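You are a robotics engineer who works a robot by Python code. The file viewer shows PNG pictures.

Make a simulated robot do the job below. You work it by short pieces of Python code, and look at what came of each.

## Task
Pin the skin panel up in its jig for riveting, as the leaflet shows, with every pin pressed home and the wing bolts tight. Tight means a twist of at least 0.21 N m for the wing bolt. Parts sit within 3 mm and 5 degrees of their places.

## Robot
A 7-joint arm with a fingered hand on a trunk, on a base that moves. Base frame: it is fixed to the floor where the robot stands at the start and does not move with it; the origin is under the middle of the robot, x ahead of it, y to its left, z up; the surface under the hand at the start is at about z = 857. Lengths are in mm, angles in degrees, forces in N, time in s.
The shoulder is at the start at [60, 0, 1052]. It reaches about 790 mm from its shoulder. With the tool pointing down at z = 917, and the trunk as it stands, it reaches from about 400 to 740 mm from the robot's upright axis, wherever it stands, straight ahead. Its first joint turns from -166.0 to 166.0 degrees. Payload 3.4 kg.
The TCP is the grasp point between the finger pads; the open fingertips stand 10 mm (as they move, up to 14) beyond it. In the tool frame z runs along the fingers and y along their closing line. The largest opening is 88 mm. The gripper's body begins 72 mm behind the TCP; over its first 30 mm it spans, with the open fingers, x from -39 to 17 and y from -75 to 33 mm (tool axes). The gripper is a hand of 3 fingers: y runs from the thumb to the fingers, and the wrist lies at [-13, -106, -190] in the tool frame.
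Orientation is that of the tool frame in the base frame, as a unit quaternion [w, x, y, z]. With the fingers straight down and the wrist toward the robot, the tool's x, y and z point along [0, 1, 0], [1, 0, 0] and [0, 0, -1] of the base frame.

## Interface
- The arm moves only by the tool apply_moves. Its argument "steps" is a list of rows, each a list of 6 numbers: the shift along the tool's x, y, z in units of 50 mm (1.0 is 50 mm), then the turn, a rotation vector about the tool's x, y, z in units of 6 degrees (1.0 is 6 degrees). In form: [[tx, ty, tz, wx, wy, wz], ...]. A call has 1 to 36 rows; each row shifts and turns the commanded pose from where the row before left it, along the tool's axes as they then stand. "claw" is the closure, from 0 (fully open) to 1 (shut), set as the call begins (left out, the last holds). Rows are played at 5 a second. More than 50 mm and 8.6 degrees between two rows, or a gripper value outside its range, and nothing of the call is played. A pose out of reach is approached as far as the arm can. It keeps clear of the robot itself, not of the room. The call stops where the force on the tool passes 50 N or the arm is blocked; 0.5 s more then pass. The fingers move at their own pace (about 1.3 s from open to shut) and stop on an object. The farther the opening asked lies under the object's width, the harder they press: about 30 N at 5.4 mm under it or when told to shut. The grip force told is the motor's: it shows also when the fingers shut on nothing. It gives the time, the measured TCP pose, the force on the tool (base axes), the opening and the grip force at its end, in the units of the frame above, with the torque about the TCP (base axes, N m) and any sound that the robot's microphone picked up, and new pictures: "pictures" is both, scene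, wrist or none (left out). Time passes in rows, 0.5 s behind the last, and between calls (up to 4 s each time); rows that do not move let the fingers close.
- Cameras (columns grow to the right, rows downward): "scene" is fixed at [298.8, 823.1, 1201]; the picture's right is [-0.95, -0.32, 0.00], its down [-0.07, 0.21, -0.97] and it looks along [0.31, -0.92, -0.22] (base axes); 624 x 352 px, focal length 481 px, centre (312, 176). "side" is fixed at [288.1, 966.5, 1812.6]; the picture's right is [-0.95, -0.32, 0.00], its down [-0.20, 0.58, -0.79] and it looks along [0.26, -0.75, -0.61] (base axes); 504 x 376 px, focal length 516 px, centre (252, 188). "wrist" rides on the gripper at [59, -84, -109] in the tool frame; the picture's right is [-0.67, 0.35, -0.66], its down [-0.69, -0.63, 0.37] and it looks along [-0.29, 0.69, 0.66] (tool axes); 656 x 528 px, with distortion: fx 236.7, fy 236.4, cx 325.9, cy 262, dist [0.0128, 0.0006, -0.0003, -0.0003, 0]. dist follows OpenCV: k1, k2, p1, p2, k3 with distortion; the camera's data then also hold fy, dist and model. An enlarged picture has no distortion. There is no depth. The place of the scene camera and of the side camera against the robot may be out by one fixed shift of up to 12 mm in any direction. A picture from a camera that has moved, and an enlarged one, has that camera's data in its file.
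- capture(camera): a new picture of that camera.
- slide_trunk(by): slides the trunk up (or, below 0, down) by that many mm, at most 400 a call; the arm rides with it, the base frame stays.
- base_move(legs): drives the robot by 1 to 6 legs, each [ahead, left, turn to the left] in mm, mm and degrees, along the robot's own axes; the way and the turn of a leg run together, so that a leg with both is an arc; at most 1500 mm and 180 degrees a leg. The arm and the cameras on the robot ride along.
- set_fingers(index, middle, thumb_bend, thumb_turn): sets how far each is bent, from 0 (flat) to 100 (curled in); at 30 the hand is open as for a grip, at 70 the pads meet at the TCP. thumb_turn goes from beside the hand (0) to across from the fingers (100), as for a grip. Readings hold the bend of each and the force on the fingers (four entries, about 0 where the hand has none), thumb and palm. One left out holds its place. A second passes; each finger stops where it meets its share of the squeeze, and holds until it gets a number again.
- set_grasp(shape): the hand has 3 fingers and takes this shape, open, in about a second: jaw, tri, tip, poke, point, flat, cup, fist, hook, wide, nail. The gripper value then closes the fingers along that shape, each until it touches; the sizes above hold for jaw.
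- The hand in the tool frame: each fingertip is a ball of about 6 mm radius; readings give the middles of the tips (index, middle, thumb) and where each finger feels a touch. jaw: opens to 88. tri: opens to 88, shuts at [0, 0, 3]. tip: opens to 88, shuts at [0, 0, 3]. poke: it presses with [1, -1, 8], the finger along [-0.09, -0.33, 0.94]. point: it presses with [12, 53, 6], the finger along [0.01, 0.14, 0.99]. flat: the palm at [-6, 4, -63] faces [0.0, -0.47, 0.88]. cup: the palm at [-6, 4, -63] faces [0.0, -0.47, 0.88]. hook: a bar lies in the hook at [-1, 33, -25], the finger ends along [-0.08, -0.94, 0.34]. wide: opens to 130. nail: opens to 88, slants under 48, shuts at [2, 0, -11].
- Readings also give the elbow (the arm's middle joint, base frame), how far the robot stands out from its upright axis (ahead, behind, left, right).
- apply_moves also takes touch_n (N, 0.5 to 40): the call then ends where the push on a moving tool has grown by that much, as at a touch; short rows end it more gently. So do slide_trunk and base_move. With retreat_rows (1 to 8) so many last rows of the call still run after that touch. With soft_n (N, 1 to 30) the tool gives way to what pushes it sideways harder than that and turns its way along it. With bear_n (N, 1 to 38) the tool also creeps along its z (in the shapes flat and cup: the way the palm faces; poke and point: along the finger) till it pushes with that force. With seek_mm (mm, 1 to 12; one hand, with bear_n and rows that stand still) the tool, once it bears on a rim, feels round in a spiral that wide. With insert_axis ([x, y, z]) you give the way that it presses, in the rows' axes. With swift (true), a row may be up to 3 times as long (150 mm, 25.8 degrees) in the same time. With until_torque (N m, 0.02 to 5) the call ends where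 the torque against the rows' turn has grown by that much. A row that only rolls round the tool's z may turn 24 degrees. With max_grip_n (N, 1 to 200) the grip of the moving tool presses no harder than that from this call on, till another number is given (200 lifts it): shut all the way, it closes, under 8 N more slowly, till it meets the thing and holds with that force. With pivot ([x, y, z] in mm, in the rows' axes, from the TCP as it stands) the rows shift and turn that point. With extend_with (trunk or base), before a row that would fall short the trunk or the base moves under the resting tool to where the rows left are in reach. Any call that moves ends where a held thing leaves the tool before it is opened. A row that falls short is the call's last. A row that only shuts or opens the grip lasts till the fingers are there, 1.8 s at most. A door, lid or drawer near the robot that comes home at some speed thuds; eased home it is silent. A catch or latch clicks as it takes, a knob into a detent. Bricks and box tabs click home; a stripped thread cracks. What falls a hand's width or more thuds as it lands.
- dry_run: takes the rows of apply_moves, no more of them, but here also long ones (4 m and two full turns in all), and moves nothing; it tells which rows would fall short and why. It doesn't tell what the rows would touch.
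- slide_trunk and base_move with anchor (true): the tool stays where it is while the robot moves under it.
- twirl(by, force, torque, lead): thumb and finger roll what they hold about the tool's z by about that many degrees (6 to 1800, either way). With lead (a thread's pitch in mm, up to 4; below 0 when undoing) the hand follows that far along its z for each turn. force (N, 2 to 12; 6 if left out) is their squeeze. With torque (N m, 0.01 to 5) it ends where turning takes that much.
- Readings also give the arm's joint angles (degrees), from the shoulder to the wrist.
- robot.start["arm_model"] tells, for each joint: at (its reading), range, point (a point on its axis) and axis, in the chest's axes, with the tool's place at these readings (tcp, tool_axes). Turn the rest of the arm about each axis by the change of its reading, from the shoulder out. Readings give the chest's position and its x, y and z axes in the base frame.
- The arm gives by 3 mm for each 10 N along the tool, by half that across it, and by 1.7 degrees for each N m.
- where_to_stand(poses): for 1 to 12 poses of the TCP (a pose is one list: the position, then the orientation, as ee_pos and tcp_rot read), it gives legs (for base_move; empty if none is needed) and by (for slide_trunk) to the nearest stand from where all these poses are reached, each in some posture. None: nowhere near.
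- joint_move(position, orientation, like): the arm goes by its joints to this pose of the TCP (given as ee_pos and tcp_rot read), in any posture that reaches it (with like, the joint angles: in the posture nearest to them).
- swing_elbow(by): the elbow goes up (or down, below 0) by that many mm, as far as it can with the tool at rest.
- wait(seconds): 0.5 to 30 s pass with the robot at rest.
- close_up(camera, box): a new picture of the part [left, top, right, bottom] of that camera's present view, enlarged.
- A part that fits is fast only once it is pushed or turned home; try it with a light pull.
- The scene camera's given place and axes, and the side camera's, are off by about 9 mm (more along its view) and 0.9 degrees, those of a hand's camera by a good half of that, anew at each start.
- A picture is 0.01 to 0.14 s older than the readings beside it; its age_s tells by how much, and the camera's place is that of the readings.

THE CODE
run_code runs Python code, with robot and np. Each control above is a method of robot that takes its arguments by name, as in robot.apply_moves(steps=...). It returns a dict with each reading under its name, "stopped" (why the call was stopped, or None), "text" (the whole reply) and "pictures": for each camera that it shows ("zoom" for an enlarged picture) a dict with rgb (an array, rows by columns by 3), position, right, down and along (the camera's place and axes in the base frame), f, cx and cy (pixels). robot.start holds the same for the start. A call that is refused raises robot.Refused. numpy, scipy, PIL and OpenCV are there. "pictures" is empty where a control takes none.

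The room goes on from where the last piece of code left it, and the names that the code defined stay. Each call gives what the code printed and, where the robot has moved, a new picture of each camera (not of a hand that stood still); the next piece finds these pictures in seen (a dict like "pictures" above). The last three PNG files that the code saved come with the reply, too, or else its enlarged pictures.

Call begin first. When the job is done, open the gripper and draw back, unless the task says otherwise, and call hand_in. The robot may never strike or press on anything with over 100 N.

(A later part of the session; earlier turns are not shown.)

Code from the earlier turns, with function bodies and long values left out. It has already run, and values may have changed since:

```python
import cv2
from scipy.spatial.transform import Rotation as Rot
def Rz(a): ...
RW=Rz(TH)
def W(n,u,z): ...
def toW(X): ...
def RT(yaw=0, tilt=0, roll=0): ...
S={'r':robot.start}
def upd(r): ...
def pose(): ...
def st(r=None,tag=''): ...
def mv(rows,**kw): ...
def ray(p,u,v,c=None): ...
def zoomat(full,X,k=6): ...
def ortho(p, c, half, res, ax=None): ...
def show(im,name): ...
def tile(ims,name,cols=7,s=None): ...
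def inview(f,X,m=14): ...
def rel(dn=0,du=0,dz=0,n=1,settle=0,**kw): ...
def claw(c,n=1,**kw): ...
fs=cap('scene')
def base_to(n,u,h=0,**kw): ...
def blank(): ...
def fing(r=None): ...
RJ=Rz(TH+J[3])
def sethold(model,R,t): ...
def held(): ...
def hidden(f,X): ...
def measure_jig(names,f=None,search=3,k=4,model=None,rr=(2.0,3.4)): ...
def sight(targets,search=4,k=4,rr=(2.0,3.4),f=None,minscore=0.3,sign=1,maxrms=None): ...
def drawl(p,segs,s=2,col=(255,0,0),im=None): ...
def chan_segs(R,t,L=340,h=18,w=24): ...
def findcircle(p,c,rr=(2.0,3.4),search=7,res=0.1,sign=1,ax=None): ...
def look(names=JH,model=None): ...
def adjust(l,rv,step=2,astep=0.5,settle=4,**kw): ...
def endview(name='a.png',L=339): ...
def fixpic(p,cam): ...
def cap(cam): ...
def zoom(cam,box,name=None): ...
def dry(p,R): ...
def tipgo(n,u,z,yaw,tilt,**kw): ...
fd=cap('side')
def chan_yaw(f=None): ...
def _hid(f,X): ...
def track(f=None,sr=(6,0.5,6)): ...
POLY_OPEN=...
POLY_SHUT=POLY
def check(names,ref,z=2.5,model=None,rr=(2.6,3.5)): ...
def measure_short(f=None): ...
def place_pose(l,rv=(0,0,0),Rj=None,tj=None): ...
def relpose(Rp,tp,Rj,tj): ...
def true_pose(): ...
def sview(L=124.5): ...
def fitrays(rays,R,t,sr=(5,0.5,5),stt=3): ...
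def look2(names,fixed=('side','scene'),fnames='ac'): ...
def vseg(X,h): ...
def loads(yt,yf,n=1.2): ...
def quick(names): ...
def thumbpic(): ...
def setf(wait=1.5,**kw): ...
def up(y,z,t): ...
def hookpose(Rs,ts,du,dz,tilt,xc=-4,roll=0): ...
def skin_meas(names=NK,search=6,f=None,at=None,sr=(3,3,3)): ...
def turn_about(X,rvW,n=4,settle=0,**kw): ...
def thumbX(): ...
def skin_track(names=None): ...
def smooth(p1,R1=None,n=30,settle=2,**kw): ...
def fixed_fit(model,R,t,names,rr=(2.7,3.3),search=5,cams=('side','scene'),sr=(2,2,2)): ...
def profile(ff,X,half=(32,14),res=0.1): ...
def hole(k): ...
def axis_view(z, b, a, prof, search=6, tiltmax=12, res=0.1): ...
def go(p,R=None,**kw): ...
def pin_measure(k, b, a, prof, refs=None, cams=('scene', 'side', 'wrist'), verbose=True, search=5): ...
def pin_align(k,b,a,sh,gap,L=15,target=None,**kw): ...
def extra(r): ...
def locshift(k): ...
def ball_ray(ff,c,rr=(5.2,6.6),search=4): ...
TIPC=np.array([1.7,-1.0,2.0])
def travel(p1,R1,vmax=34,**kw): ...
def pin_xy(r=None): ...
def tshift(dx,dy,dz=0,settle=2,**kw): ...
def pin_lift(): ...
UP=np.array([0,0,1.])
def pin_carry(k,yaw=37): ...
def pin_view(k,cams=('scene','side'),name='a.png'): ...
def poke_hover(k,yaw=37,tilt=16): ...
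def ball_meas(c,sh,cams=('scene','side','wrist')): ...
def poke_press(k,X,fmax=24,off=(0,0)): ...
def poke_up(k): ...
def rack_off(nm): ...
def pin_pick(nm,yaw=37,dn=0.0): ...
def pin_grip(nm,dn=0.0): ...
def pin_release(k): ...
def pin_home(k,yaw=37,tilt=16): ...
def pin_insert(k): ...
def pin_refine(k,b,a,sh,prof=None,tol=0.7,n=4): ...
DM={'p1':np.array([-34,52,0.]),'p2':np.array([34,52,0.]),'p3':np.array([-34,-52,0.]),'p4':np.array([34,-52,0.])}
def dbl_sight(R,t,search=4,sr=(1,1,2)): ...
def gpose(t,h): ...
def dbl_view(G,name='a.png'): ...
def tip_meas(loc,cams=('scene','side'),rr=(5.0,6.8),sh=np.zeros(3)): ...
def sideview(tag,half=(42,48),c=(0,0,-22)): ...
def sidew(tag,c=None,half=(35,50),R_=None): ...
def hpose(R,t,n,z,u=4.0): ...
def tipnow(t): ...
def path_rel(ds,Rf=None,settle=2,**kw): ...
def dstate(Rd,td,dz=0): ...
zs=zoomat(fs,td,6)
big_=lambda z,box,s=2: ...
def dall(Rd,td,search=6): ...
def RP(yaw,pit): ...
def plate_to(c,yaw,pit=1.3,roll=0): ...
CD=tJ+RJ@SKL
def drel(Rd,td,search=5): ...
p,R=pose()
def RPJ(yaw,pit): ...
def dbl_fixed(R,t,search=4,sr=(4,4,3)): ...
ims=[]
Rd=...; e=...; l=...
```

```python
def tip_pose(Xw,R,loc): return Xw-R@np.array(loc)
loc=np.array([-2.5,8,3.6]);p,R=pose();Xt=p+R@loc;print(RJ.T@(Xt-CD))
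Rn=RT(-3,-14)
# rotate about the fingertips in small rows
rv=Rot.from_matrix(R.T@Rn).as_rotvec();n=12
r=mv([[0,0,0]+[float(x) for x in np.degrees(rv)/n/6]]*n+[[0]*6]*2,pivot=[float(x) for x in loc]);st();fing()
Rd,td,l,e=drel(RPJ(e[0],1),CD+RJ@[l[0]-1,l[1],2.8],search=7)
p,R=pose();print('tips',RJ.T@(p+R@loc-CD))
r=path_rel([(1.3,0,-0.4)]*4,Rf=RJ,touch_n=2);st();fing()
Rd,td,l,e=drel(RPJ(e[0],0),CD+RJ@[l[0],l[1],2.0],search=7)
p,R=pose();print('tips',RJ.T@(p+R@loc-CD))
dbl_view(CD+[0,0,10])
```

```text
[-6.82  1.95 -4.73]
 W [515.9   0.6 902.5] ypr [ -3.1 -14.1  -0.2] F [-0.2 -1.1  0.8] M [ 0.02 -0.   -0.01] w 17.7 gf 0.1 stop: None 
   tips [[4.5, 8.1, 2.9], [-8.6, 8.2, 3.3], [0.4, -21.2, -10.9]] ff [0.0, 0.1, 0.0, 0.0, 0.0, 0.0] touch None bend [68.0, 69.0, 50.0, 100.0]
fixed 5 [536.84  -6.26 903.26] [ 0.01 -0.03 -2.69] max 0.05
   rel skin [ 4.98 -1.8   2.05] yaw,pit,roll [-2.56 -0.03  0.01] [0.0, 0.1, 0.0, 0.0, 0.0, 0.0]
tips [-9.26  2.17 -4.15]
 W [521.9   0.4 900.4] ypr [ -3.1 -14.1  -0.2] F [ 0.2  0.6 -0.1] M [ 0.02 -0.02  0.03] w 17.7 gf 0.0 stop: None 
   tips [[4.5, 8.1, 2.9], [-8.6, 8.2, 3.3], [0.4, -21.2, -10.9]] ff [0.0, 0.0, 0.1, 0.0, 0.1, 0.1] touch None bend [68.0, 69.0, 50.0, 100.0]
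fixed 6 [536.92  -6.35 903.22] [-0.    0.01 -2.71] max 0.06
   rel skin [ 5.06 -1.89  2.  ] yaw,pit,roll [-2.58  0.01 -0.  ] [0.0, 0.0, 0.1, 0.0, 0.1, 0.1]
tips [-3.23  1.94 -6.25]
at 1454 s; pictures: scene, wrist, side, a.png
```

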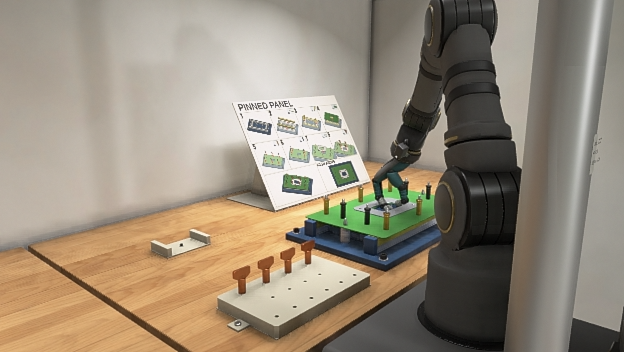

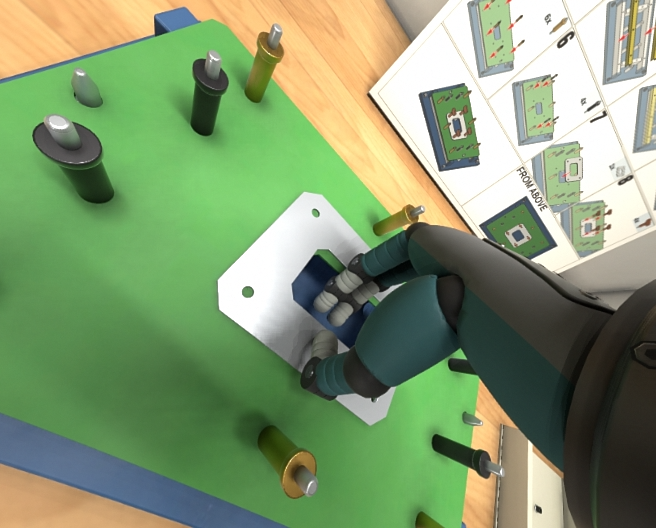

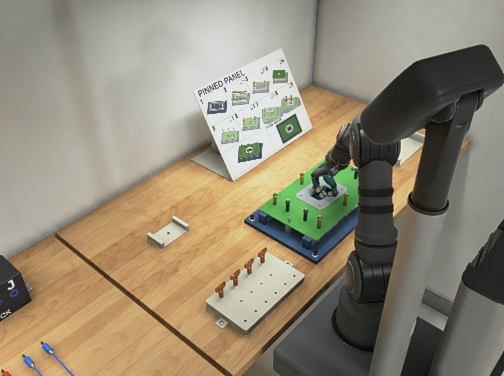

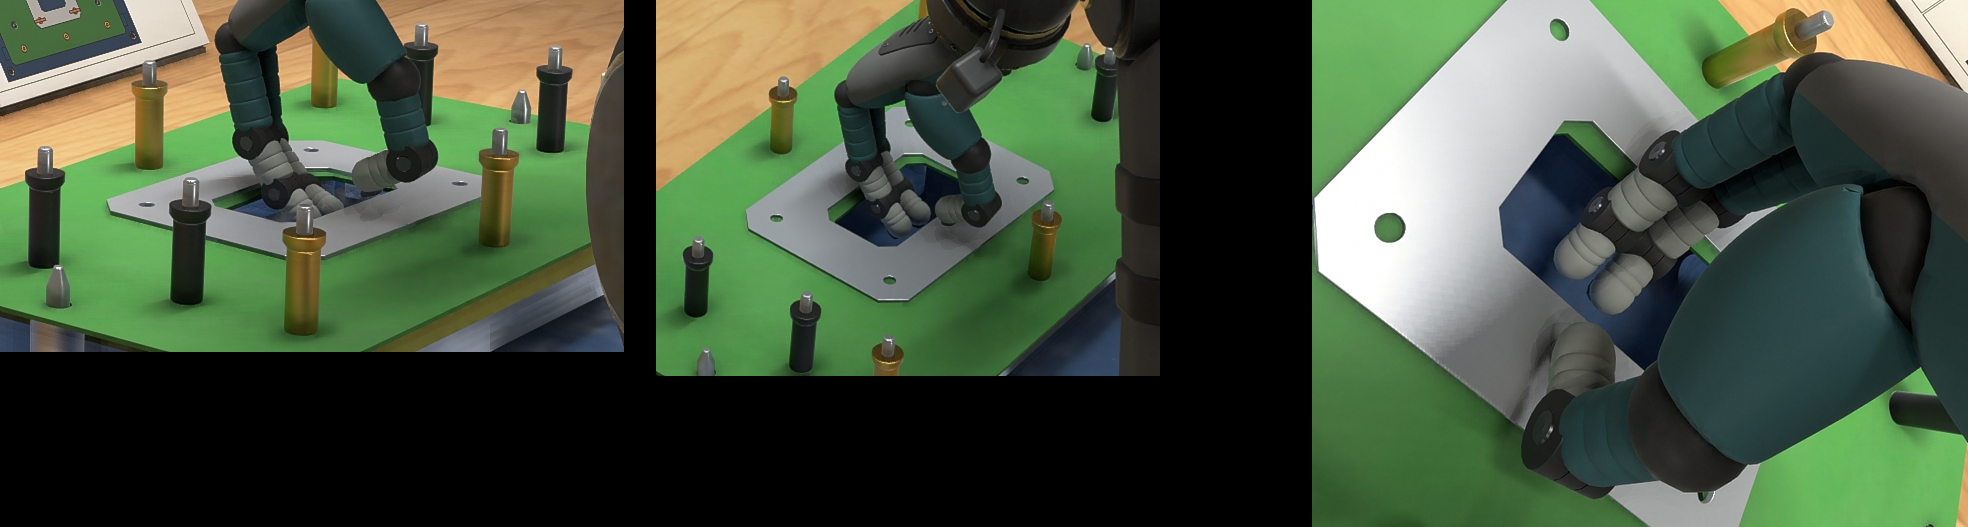

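```python
def skin_shift():
    # robot-reading offset against the jig frame, from the doubler's holes seen by the wrist camera
    R1,t1=dbl_sight(Rd,td,sr=(0.1,0.1,0.2));return t1-td
Rn=RT(0,-14);sh=skin_shift()
go(tip_pose(CD+RJ@[-5,3,0.6]+sh,Rn,loc),Rn,step=2,astep=1,settle=2,touch_n=2);st()
sh=skin_shift();p,R=pose();tp=RJ.T@(p+R@loc-CD-sh);print('tips',tp)
r=path_rel([((-13.0-tp[0])/8,0,(0.7-tp[2])/8)]*8,Rf=RJ,touch_n=1.5);st();fing()
Rd,td,l,e=drel(RPJ(-1,0),CD+RJ@[2,-1.8,2.0],search=5)
sh=skin_shift();p,R=pose();print('tips',RJ.T@(p+R@loc-CD-sh));blank()
```

```text
dbl ['p1', 'p2'] [536.66  -6.16 902.1 ] [-0.01  0.01 -2.71] 0.0
 W [521.2   0.6 904.9] ypr [ -0.2 -14.   -0. ] F [0.3 0.2 0. ] M [-0.01  0.03 -0.02] w 17.7 gf 0.0 stop: None 
dbl ['p1', 'p2'] [537.98  -6.17 901.33] [-0.01  0.02 -2.61] 0.01
tips [-4.88  2.37  0.15]
 W [513.1  -0.5 907.3] ypr [ -0.2 -14.   -0. ] F [ 1.2 -0.8 -0.3] M [-0.01 -0.    0.  ] w 17.7 gf 0.0 stop: None 
   tips [[4.5, 8.1, 2.9], [-8.6, 8.2, 3.3], [0.4, -21.2, -10.9]] ff [0.1, 0.1, 0.1, 0.1, 0.0, 0.0] touch None bend [68.0, 68.0, 50.0, 100.0]
fixed 6 [534.53  -6.43 903.23] [ 0.01  0.01 -2.26] max 0.13
   rel skin [ 2.67 -1.98  2.02] yaw,pit,roll [-2.13  0.01  0.01] [0.1, 0.1, 0.1, 0.1, 0.0, 0.0]
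dbl ['p1', 'p2'] [535.    -6.96 903.23] [ 0.01  0.01 -2.31] 0.0
tips [-12.37   1.92   0.66]
at 1458 s; pictures: scene, wrist, side, z.png
```

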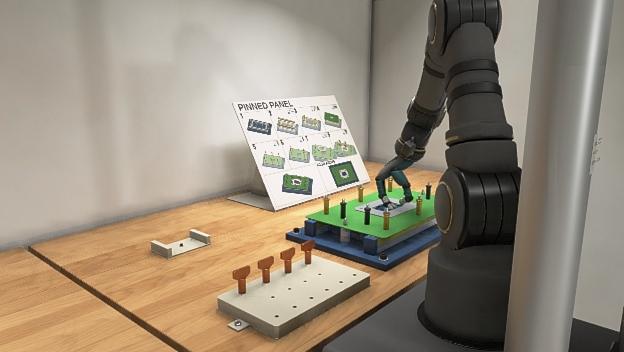

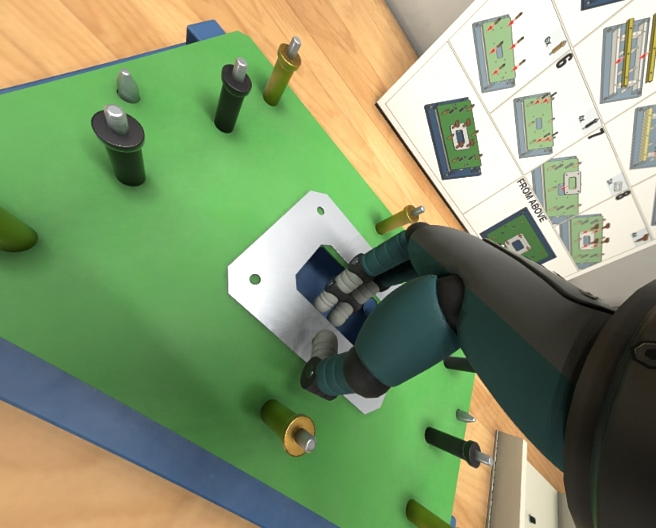

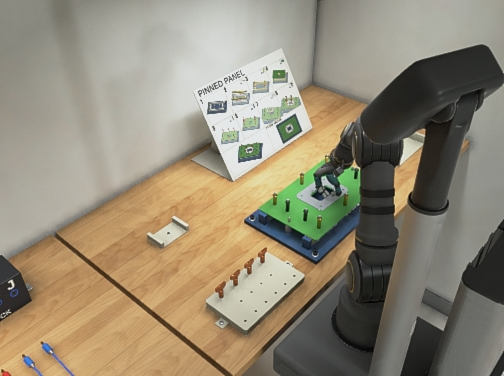

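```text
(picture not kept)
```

```python
def tips_now():
    sh=skin_shift();p,R=pose();tp=RJ.T@(p+R@loc-CD-sh);print('tips',tp.round(2));return tp
def tips_to(n,u,z=0.7,rows=6,tp=None,**kw):
    tp=tips_now() if tp is None else tp
    return path_rel([(np.array([n,u,z])-tp)/rows]*rows,Rf=RJ,**kw)
tips_to(-4,17,rows=6,touch_n=1.5)
tips_to(-4,22.3,rows=6,touch_n=1.5);fing()
Rd,td,l,e=drel(RPJ(e[0],0),CD+RJ@[l[0],-0.8,2.0],search=4);tp=tips_now();blank()
```

```text
dbl ['p1', 'p2'] [534.99  -6.96 903.25] [ 0.01  0.01 -2.31] 0.0
tips [-12.36   1.92   0.64]
dbl ['p1', 'p2', 'p3'] [534.54  -6.92 902.13] [ 0.01 -0.02 -2.29] 0.02
tips [-4.67 16.94  0.77]
   tips [[4.5, 8.1, 2.9], [-8.6, 8.2, 3.3], [0.4, -21.2, -10.9]] ff [0.3, 0.0, 0.1, 0.0, 0.0, 0.1] touch None bend [68.0, 68.0, 50.0, 100.0]
fixed 6 [534.55  -6.42 903.17] [-0.02  0.01 -2.33] max 0.12
   rel skin [ 2.69 -1.96  1.95] yaw,pit,roll [-2.19  0.01 -0.02] [0.3, 0.0, 0.1, 0.0, 0.0, 0.1]
dbl ['p1', 'p2', 'p3'] [534.86  -6.45 902.15] [ 0.   -0.02 -2.4 ] 0.01
tips [-4.4  21.68  1.08]
at 1462 s; pictures: scene, wrist, side, z.png
```

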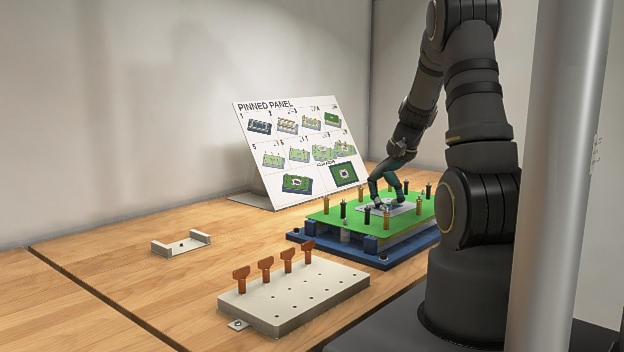

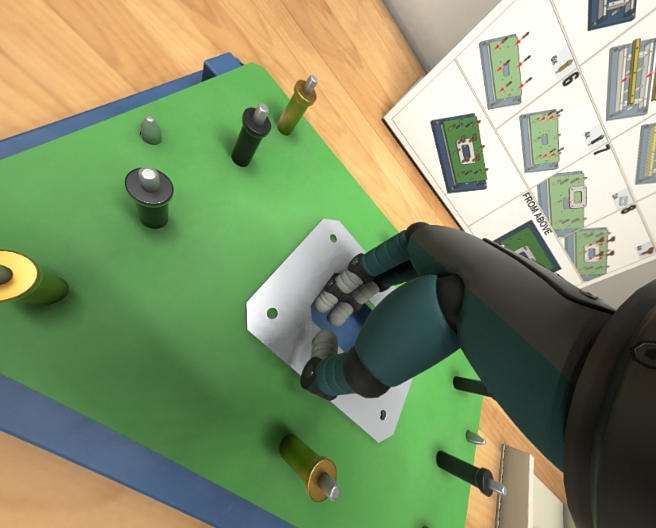

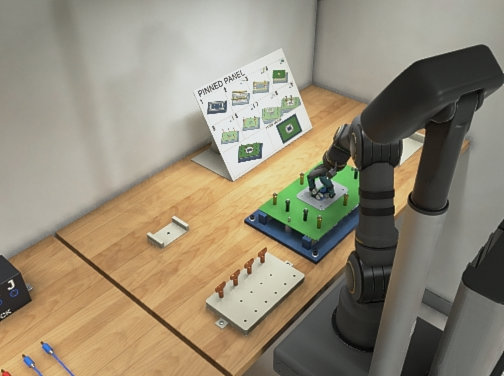

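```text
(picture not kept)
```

```python
for i in range(5):
    r=path_rel([(0,0.6,0)]*2,Rf=RJ,settle=1);fing()
    Rd,td,l,e=drel(Rd,td,search=3)
    if l[1]>-0.45 or max(r['finger forces'])>1.5: break
tp=tips_now();blank()
```

```text
tips [[4.5, 8.1, 2.9], [-8.6, 8.2, 3.3], [0.4, -21.2, -10.9]] ff [0.1, 0.0, 0.0, 0.0, 0.1, 0.1] touch None bend [68.0, 68.0, 50.0, 100.0]
fixed 6 [534.32  -4.63 903.19] [-0.02  0.04 -2.26] max 0.06
   rel skin [ 2.46 -0.18  1.98] yaw,pit,roll [-2.13  0.04 -0.02] [0.1, 0.0, 0.0, 0.0, 0.1, 0.1]
dbl ['p1', 'p2', 'p3'] [534.42  -5.12 901.52] [ 0.01  0.01 -2.23] 0.01
tips [-4.49 23.43  0.83]
at 1462 s; pictures: scene, wrist, side, z.png
```

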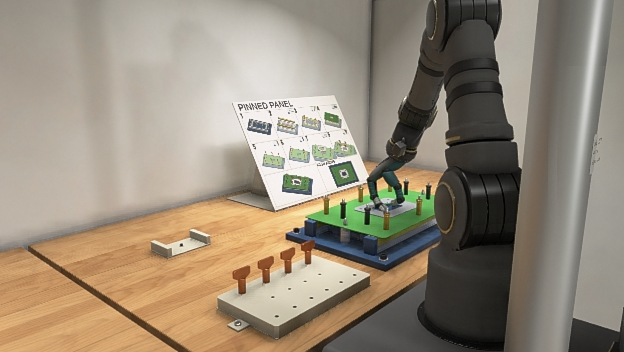

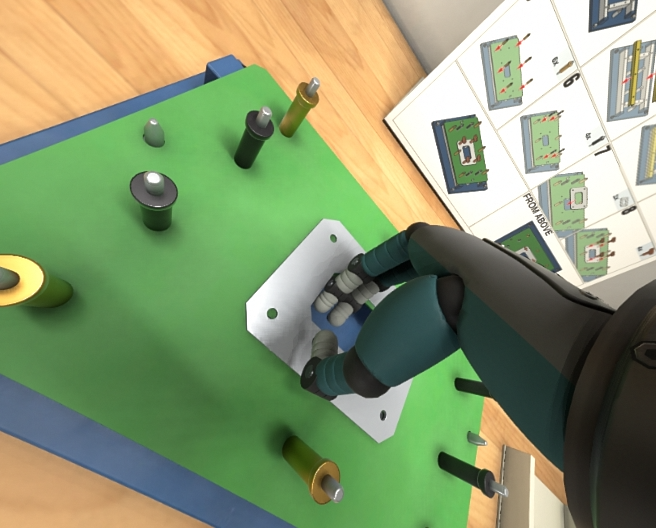

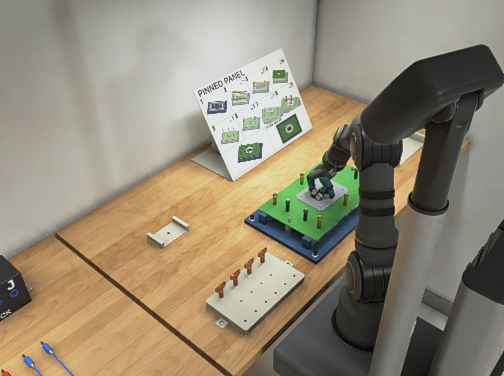

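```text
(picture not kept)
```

```python
tips_to(-11.5,21.3,rows=6,tp=tp,touch_n=1.5);tp=tips_now()
for i in range(6):
    r=path_rel([(-0.5,0,0)]*2,Rf=RJ,settle=1)
    Rd,td,l,e=drel(Rd,td,search=3)
    if l[0]-np.radians(e[0])*29<0.4 or max(r['finger forces'])>1.5: break
tp=tips_now();blank()
```

```text
dbl ['p1', 'p2', 'p3'] [533.95  -4.56 903.39] [-0.01  0.01 -2.3 ] 0.01
tips [-11.29  20.55   0.76]
fixed 6 [534.03  -4.14 903.2 ] [-0.01  0.01 -2.18] max 0.06
   rel skin [2.16 0.31 1.99] yaw,pit,roll [-2.05  0.01 -0.01] [0.1, 0.0, 0.0, 0.1, 0.0, 0.0]
fixed 6 [533.62  -4.09 903.21] [ 0.    0.02 -2.01] max 0.07
   rel skin [1.76 0.36 2.  ] yaw,pit,roll [-1.88  0.02  0.  ] [0.0, 0.1, 0.0, 0.0, 0.0, 0.0]
fixed 6 [533.    -4.02 903.17] [-0.02  0.06 -1.73] max 0.14
   rel skin [1.14 0.43 1.96] yaw,pit,roll [-1.6   0.06 -0.02] [0.1, 0.1, 0.0, 0.0, 0.1, 0.0]
fixed 6 [531.89  -4.05 903.19] [-0.02 -0.   -1.11] max 0.12
   rel skin [0.03 0.4  1.98] yaw,pit,roll [-0.98 -0.   -0.02] [0.1, 0.2, 0.0, 0.0, 0.0, 0.0]
fixed 6 [531.18  -4.   903.2 ] [ 0.01 -0.02 -0.8 ] max 0.14
   rel skin [-0.69  0.44  1.98] yaw,pit,roll [-0.67 -0.02  0.01] [0.0, 0.2, 0.1, 0.0, 0.0, 0.0]
dbl ['p1', 'p2', 'p3'] [531.25  -4.41 903.48] [-0.   -0.04 -0.77] 0.02
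tips [-15.6   21.28   1.09]
at 1468 s; pictures: scene, wrist, side, z.png
```

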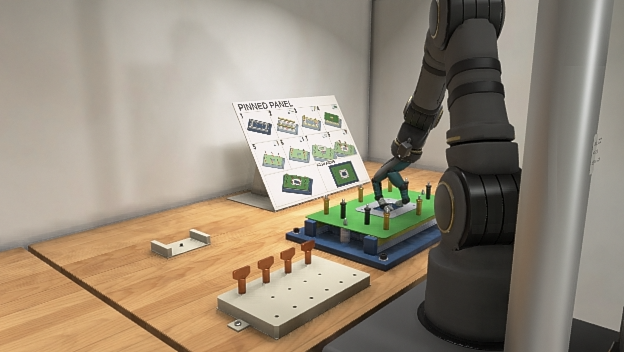

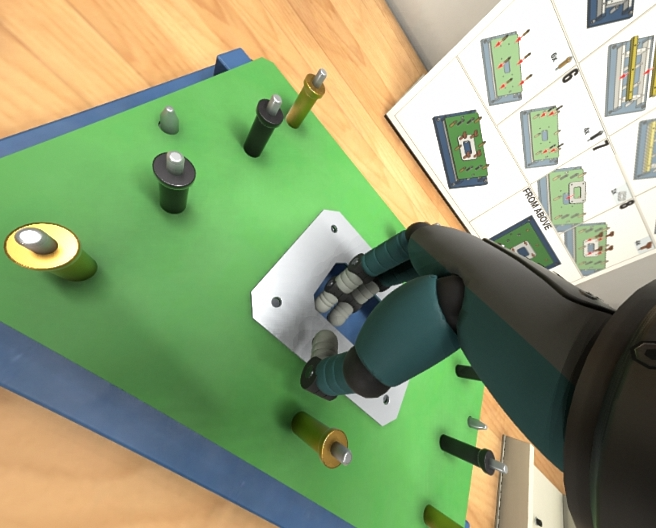

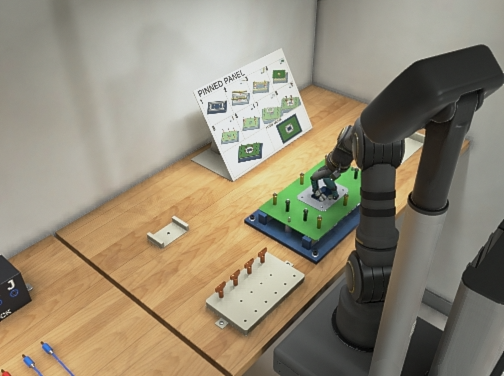

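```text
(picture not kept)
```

```python
path_rel([(1.5,-1,0)]*2,Rf=RJ,settle=0);r=rel(dz=20,n=5,touch_n=2);r=rel(dz=90,n=5);st()
Rd,td,l,e=drel(Rd,td,search=3)
upd(robot.set_grasp(shape='poke'));mv([[0]*6]*2,max_grip_n=200)
travel(W(640,160,1080),RT(10,0))
base_to(0,60);upd(robot.slide_trunk(by=-70));st();print(S['r']['joint angles'],S['r']['trunk travel left (down, up)'])
Rn=RT(0,14);loc=np.array(TIPC)
travel(tip_pose(CD+RJ@[5,-26,60],Rn,loc),Rn);print(S['r']['joint angles'])
go(tip_pose(CD+RJ@[5,-26,14],Rn,loc),Rn,step=8,settle=2)
POLY=POLY_SHUT
tp=tips_now();dbl_view(CD+[0,0,10])
```

```text
W [ 509.9   18.9 1016.9] ypr [ -0.2 -14.1  -0.1] F [-0.3 -0.8  0.1] M [0.05 0.01 0.01] w 17.6 gf 0.0 stop: None 
fixed 7 [530.93  -4.11 903.19] [ 0.01 -0.01 -0.62] max 0.12
   rel skin [-0.93  0.34  1.98] yaw,pit,roll [-0.48 -0.01  0.01] [0.0, 0.0, 0.0, 0.0, 0.0, 0.0]
base [-0.1 59.2 -0.3] None
 W [ 489.7  -70.8 1013.5] ypr [10.2  0.1  0.5] F [0.  0.  0.2] M [-0.02  0.    0.  ] w 0.0 gf 0.1 stop: None 
[26.4, 4.4, 0.4, 94.9, 27.2, 53.0, -47.7] [-436.0, 154.0]
[22.1, 3.3, 5.0, 111.6, 41.3, 20.4, -51.0]
dbl ['p1', 'p2', 'p3'] [530.01  -4.83 901.46] [ 0.   -0.01 -0.6 ] 0.0
tips [  5.72 -25.63  16.34]
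at 1484 s; pictures: scene, wrist, side, a.png
```

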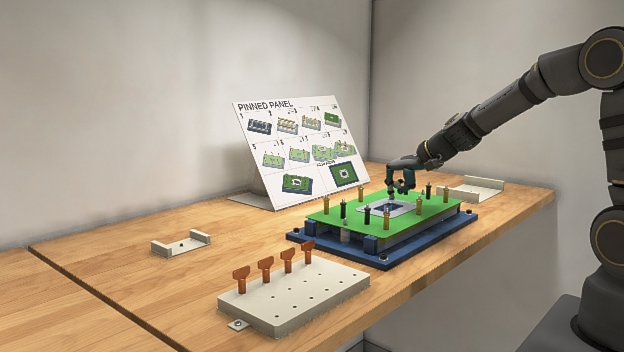

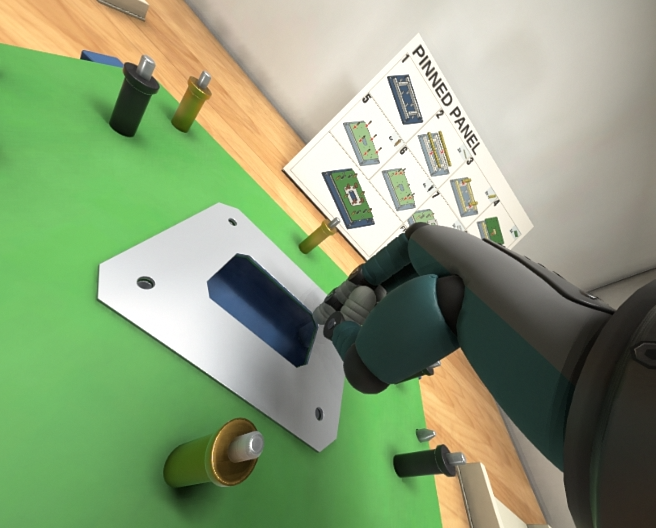

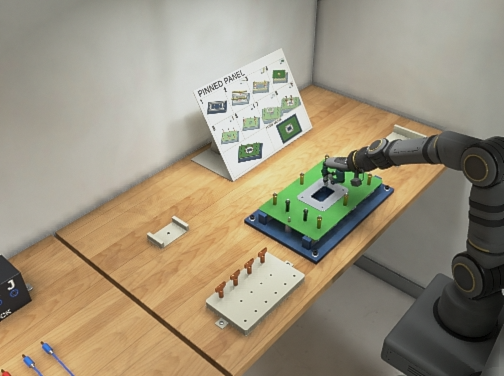

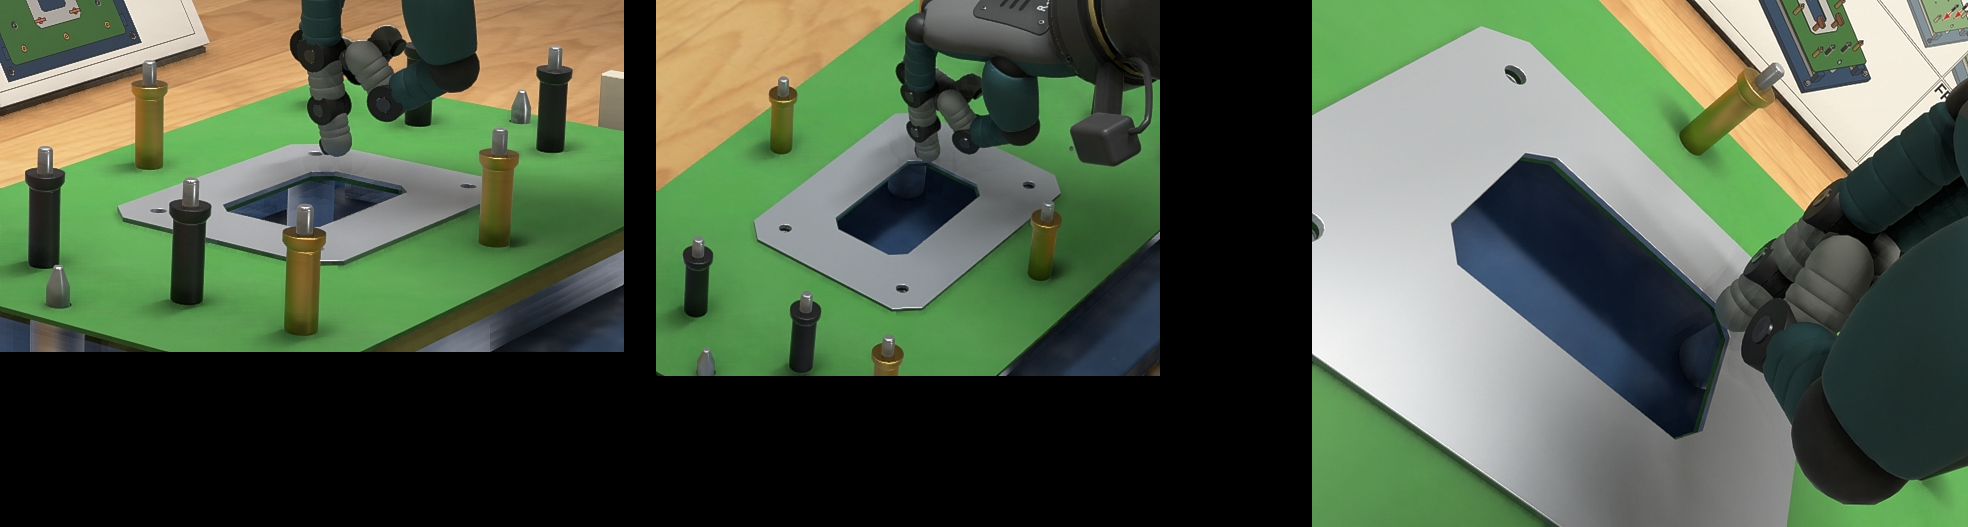

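```python
tips_to(8,-26,z=1,rows=6,tp=tp,touch_n=2);tp=tips_now()
tips_to(10.8,-26,z=1,rows=3,tp=tp,touch_n=2);tp=tips_now()
for i in range(9):
    r=path_rel([(0.6,0,0)],Rf=RJ,settle=1)
    Rd,td,l,e=drel(Rd,td,search=3)
    if l[0]+np.radians(e[0])*26>-0.3 or max(r['finger forces'])>1.5: break
tp=tips_now();blank()
```

```text
dbl ['p1', 'p2', 'p3'] [530.86  -3.57 901.93] [ 0.01 -0.03 -0.62] 0.01
tips [  8.29 -25.72   0.26]
dbl ['p1', 'p2', 'p3'] [529.73  -3.3  902.87] [-0.02  0.01 -0.59] 0.01
tips [ 11.49 -25.79   1.32]
fixed 5 [530.88  -4.03 903.26] [ 0.   -0.01 -0.62] max 0.07
   rel skin [-0.98  0.42  2.05] yaw,pit,roll [-0.49 -0.01  0.  ] [0.1, 0.1, 0.1, 0.1, 0.0, 0.0]
fixed 5 [530.87  -4.02 903.26] [ 0.    0.01 -0.64] max 0.09
   rel skin [-0.99  0.42  2.05] yaw,pit,roll [-0.51  0.01  0.  ] [0.0, 0.1, 0.1, 0.0, 0.0, 0.0]
fixed 5 [532.46  -4.09 903.2 ] [-0.04 -0.03 -0.01] max 0.11
   rel skin [0.6  0.36 1.99] yaw,pit,roll [ 0.12 -0.03 -0.04] [0.1, 0.0, 0.0, 0.1, 0.0, 0.0]
dbl ['p1', 'p2', 'p3'] [531.74  -2.96 901.11] [-0.05 -0.03  0.02] 0.01
tips [ 12.91 -25.99   1.09]
at 1489 s; pictures: scene, wrist, side, z.png
```

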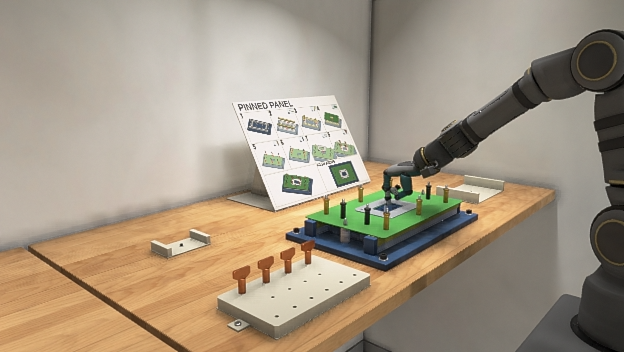

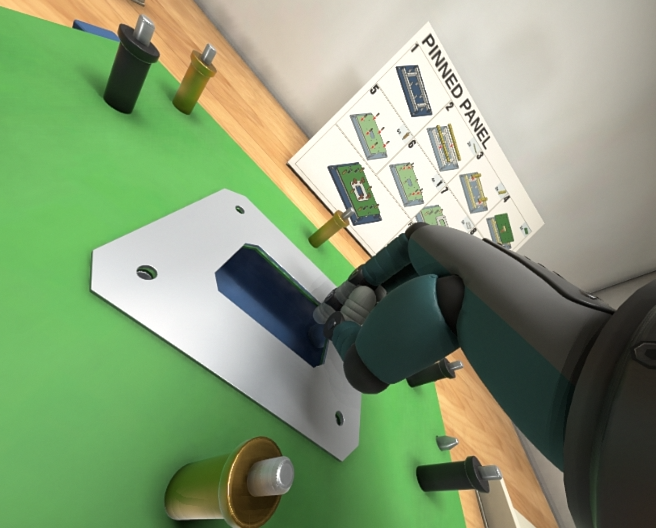

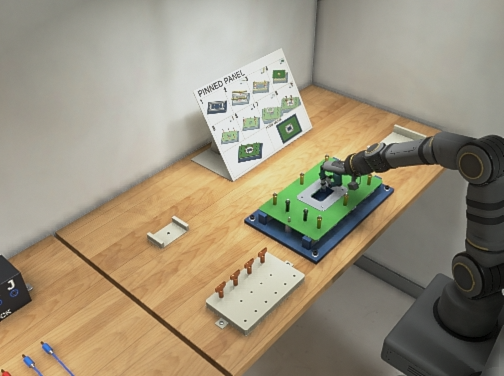

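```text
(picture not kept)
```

```python
path_rel([(-2,1,0)]*3,Rf=RJ,settle=0);rel(dz=25,n=3)
Rn=RT(20,-6)
go(tip_pose(CD+RJ@[-6,0,25],Rn,loc),Rn,step=6,astep=3,settle=1);go(tip_pose(CD+RJ@[-6,0,10],Rn,loc),Rn,step=5,settle=2,touch_n=2)
tips_to(-10,0,z=0.8,rows=5,touch_n=2);tips_to(-13,0,z=0.6,rows=3,touch_n=2);tp=tips_now()
for i in range(9):
    r=path_rel([(-0.5,0,0)],Rf=RJ,settle=1)
    Rd,td,l,e=drel(Rd,td,search=3)
    if l[0]<0.25 or max(r['finger forces'])>1.5: break
tp=tips_now();blank()
```

```text
dbl ['p1', 'p2', 'p3'] [532.46  -3.66 902.61] [-0.03 -0.04  0.  ] 0.01
tips [-6.74 -0.2  10.19]
dbl ['p1', 'p2', 'p3'] [532.58  -5.41 902.74] [-0.02 -0.06 -0.  ] 0.01
tips [-9.31  0.11  1.36]
dbl ['p1', 'p2', 'p3'] [533.35  -4.17 903.48] [-0.02 -0.04 -0.05] 0.0
tips [-13.17  -0.13   0.73]
fixed 5 [532.38  -3.99 903.24] [0.02 0.01 0.06] max 0.08
   rel skin [0.51 0.46 2.03] yaw,pit,roll [0.19 0.01 0.02] [0.0, 0.0, 0.1, 0.1, 0.0, 0.0]
fixed 5 [532.41  -3.97 903.23] [0.01 0.04 0.03] max 0.12
   rel skin [0.55 0.48 2.02] yaw,pit,roll [0.16 0.04 0.01] [0.0, 0.1, 0.0, 0.0, 0.0, 0.1]
fixed 6 [532.41  -4.01 903.22] [-0.02  0.01  0.  ] max 0.12
   rel skin [0.55 0.44 2.01] yaw,pit,roll [ 0.13  0.01 -0.02] [0.1, 0.0, 0.0, 0.1, 0.1, 0.0]
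fixed 6 [532.42  -4.03 903.21] [-0.02  0.03 -0.02] max 0.13
   rel skin [0.56 0.42 2.  ] yaw,pit,roll [ 0.11  0.03 -0.02] [0.0, 0.0, 0.1, 0.0, 0.0, 0.1]
fixed 5 [532.41  -3.97 903.23] [0.01 0.03 0.04] max 0.08
   rel skin [0.55 0.48 2.02] yaw,pit,roll [0.17 0.03 0.01] [0.1, 0.0, 0.1, 0.0, 0.0, 0.0]
fixed 5 [532.4   -3.98 903.23] [0.01 0.03 0.03] max 0.07
   rel skin [0.54 0.47 2.01] yaw,pit,roll [0.16 0.03 0.01] [0.1, 0.0, 0.0, 0.1, 0.1, 0.0]
fixed 5 [531.84  -3.94 903.23] [-0.16 -0.19 -0.12] max 0.05
   rel skin [-0.03  0.51  2.02] yaw,pit,roll [ 0.01 -0.19 -0.16] [0.4, 0.1, 0.1, 0.1, 0.0, 0.1]
dbl ['p1', 'p2', 'p3'] [532.14  -3.95 903.26] [-0.16 -0.16 -0.13] 0.02
tips [-16.89  -0.     0.47]
at 1502 s; pictures: scene, wrist, side, z.png
```

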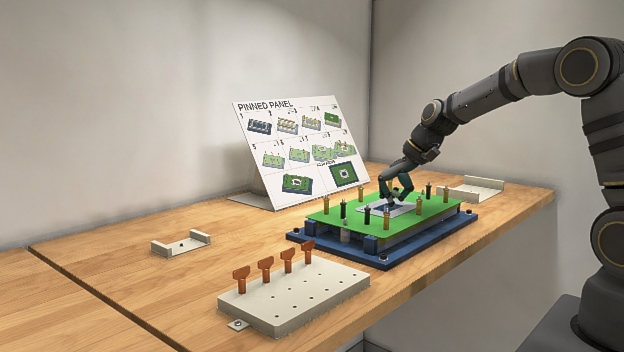

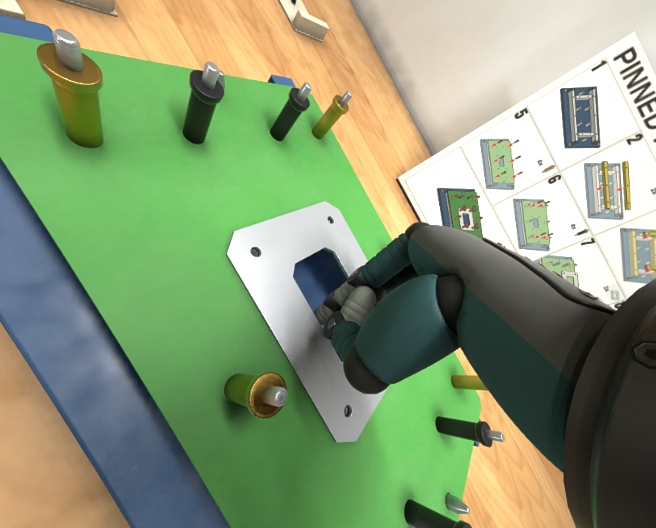

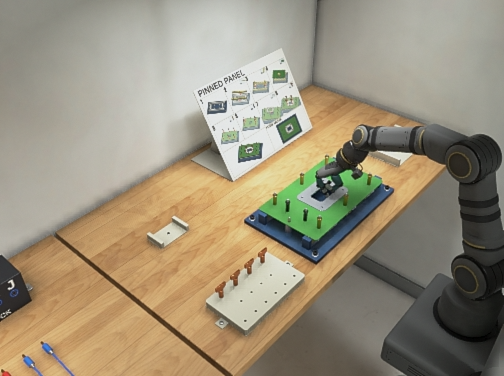

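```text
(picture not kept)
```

```python
path_rel([(2.5,0,0)]*3,Rf=RJ,settle=0);rel(dz=20,n=4);rel(dz=70,n=3)
upd(robot.set_grasp(shape='jaw'));claw(0.6,2);POLY=POLY_OPEN
Rd,td,l,e=drel(Rd,td,search=3)
ims=[]
for cc in ((-34,52),(34,-52)):
    Rn=RT(20,-12);tgt=CD+RJ@[cc[0],cc[1],0]
    travel(tgt+[0,0,185]-Rn@np.array([59,-84,-109.]),Rn)
    f=cap('wrist')
    for k in DM:
        X=td+Rd@DM[k]
        if inview(f,X,20) and not _hid(f,X):
            z=zoomat(f,X,6);im,_=ortho(z,X,8,0.06);cv2.putText(im,k,(5,20),0,0.7,(255,0,0),2);ims.append(im)
zs=zoomat(fs,W(505,366,895),5)
tile(ims,'a.png',cols=4);show(zs['rgb'],'b.png')
```

```text
fixed 7 [531.6   -4.01 903.2 ] [-0.03 -0.01 -0.06] max 0.09
   rel skin [-0.26  0.44  1.99] yaw,pit,roll [ 0.08 -0.01 -0.03] [0.0, 0.0, 0.0, 0.0, 0.0, 0.0]
Traceback (most recent call last):
  File "code188", line 7, in <module>
    travel(tgt+[0,0,185]-Rn@np.array([59,-84,-109.]),Rn)
    ~~~~~~^^^^^^^^^^^^^^^^^^^^^^^^^^^^^^^^^^^^^^^^^^^^^^
  File "code116", line 7, in travel
    if e>8: raise RuntimeError('fell short %.1f'%e)
            ^^^^^^^^^^^^^^^^^^^^^^^^^^^^^^^^^^^^^^^
RuntimeError: fell short 25.7
at 1511 s; pictures: scene, wrist, side, 3080_zoom.png, 3081_zoom.png, 3082_zoom.png
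```

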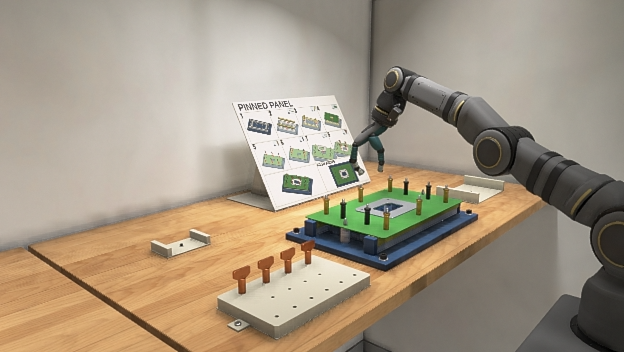

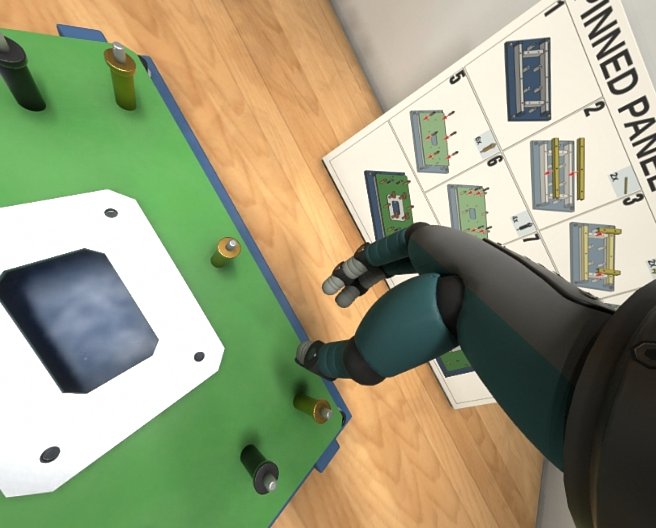

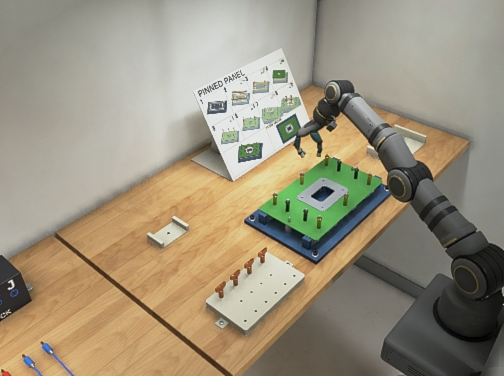

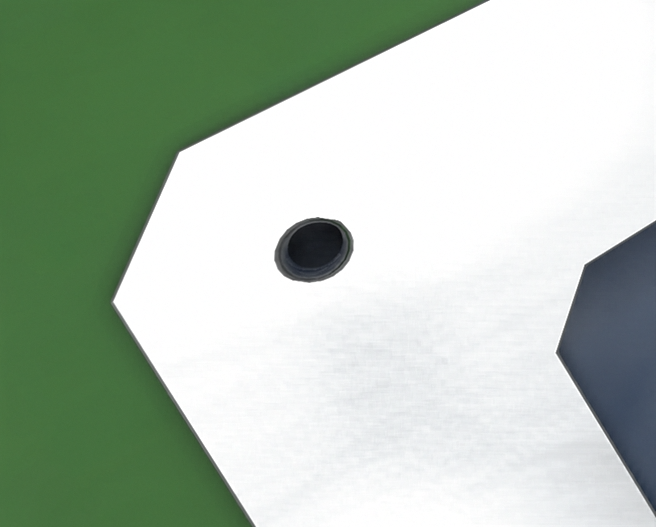

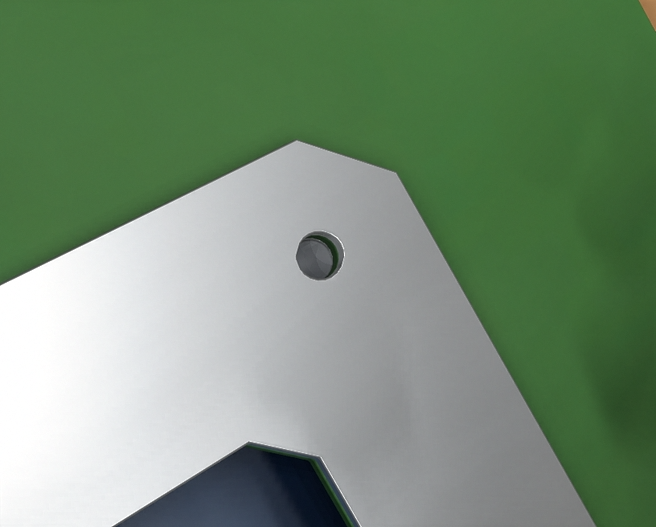

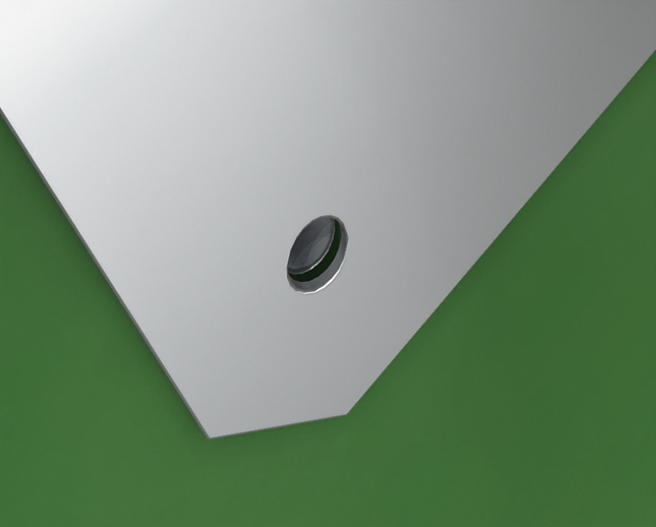

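```python
travel(W(560,60,1020),RT(10,0));travel(W(480,330,985),RT(0,0));print(S['r']['joint angles'])
f=cap('wrist');C=W(505,366,893)
zs=zoomat(fs,C,4.5);zd=zoomat(fd,C,6);zw=zoomat(f,C,1.6)
ims=[]
for z in (zs,zd):
    im,X=ortho(z,W(505,366,893),(28,100),0.2,(UP,RW[:,1]))
    for u in range(270,470,10): cv2.line(im,(int((466-u)/0.2),0),(int((466-u)/0.2),12 if u%50 else 25),(255,0,0),1)
    for h in range(870,921,10): cv2.line(im,(0,int((921-h)/0.2)),(20,int((921-h)/0.2)),(255,0,0),1)
    ims.append(im)
tile(ims,'a.png',cols=1);show(zw['rgb'],'b.png')
```

```text
[-29.1, 13.6, 12.1, 88.9, -33.0, 52.1, 54.4]
at 1518 s; pictures: scene, wrist, side, a.png, b.png
```

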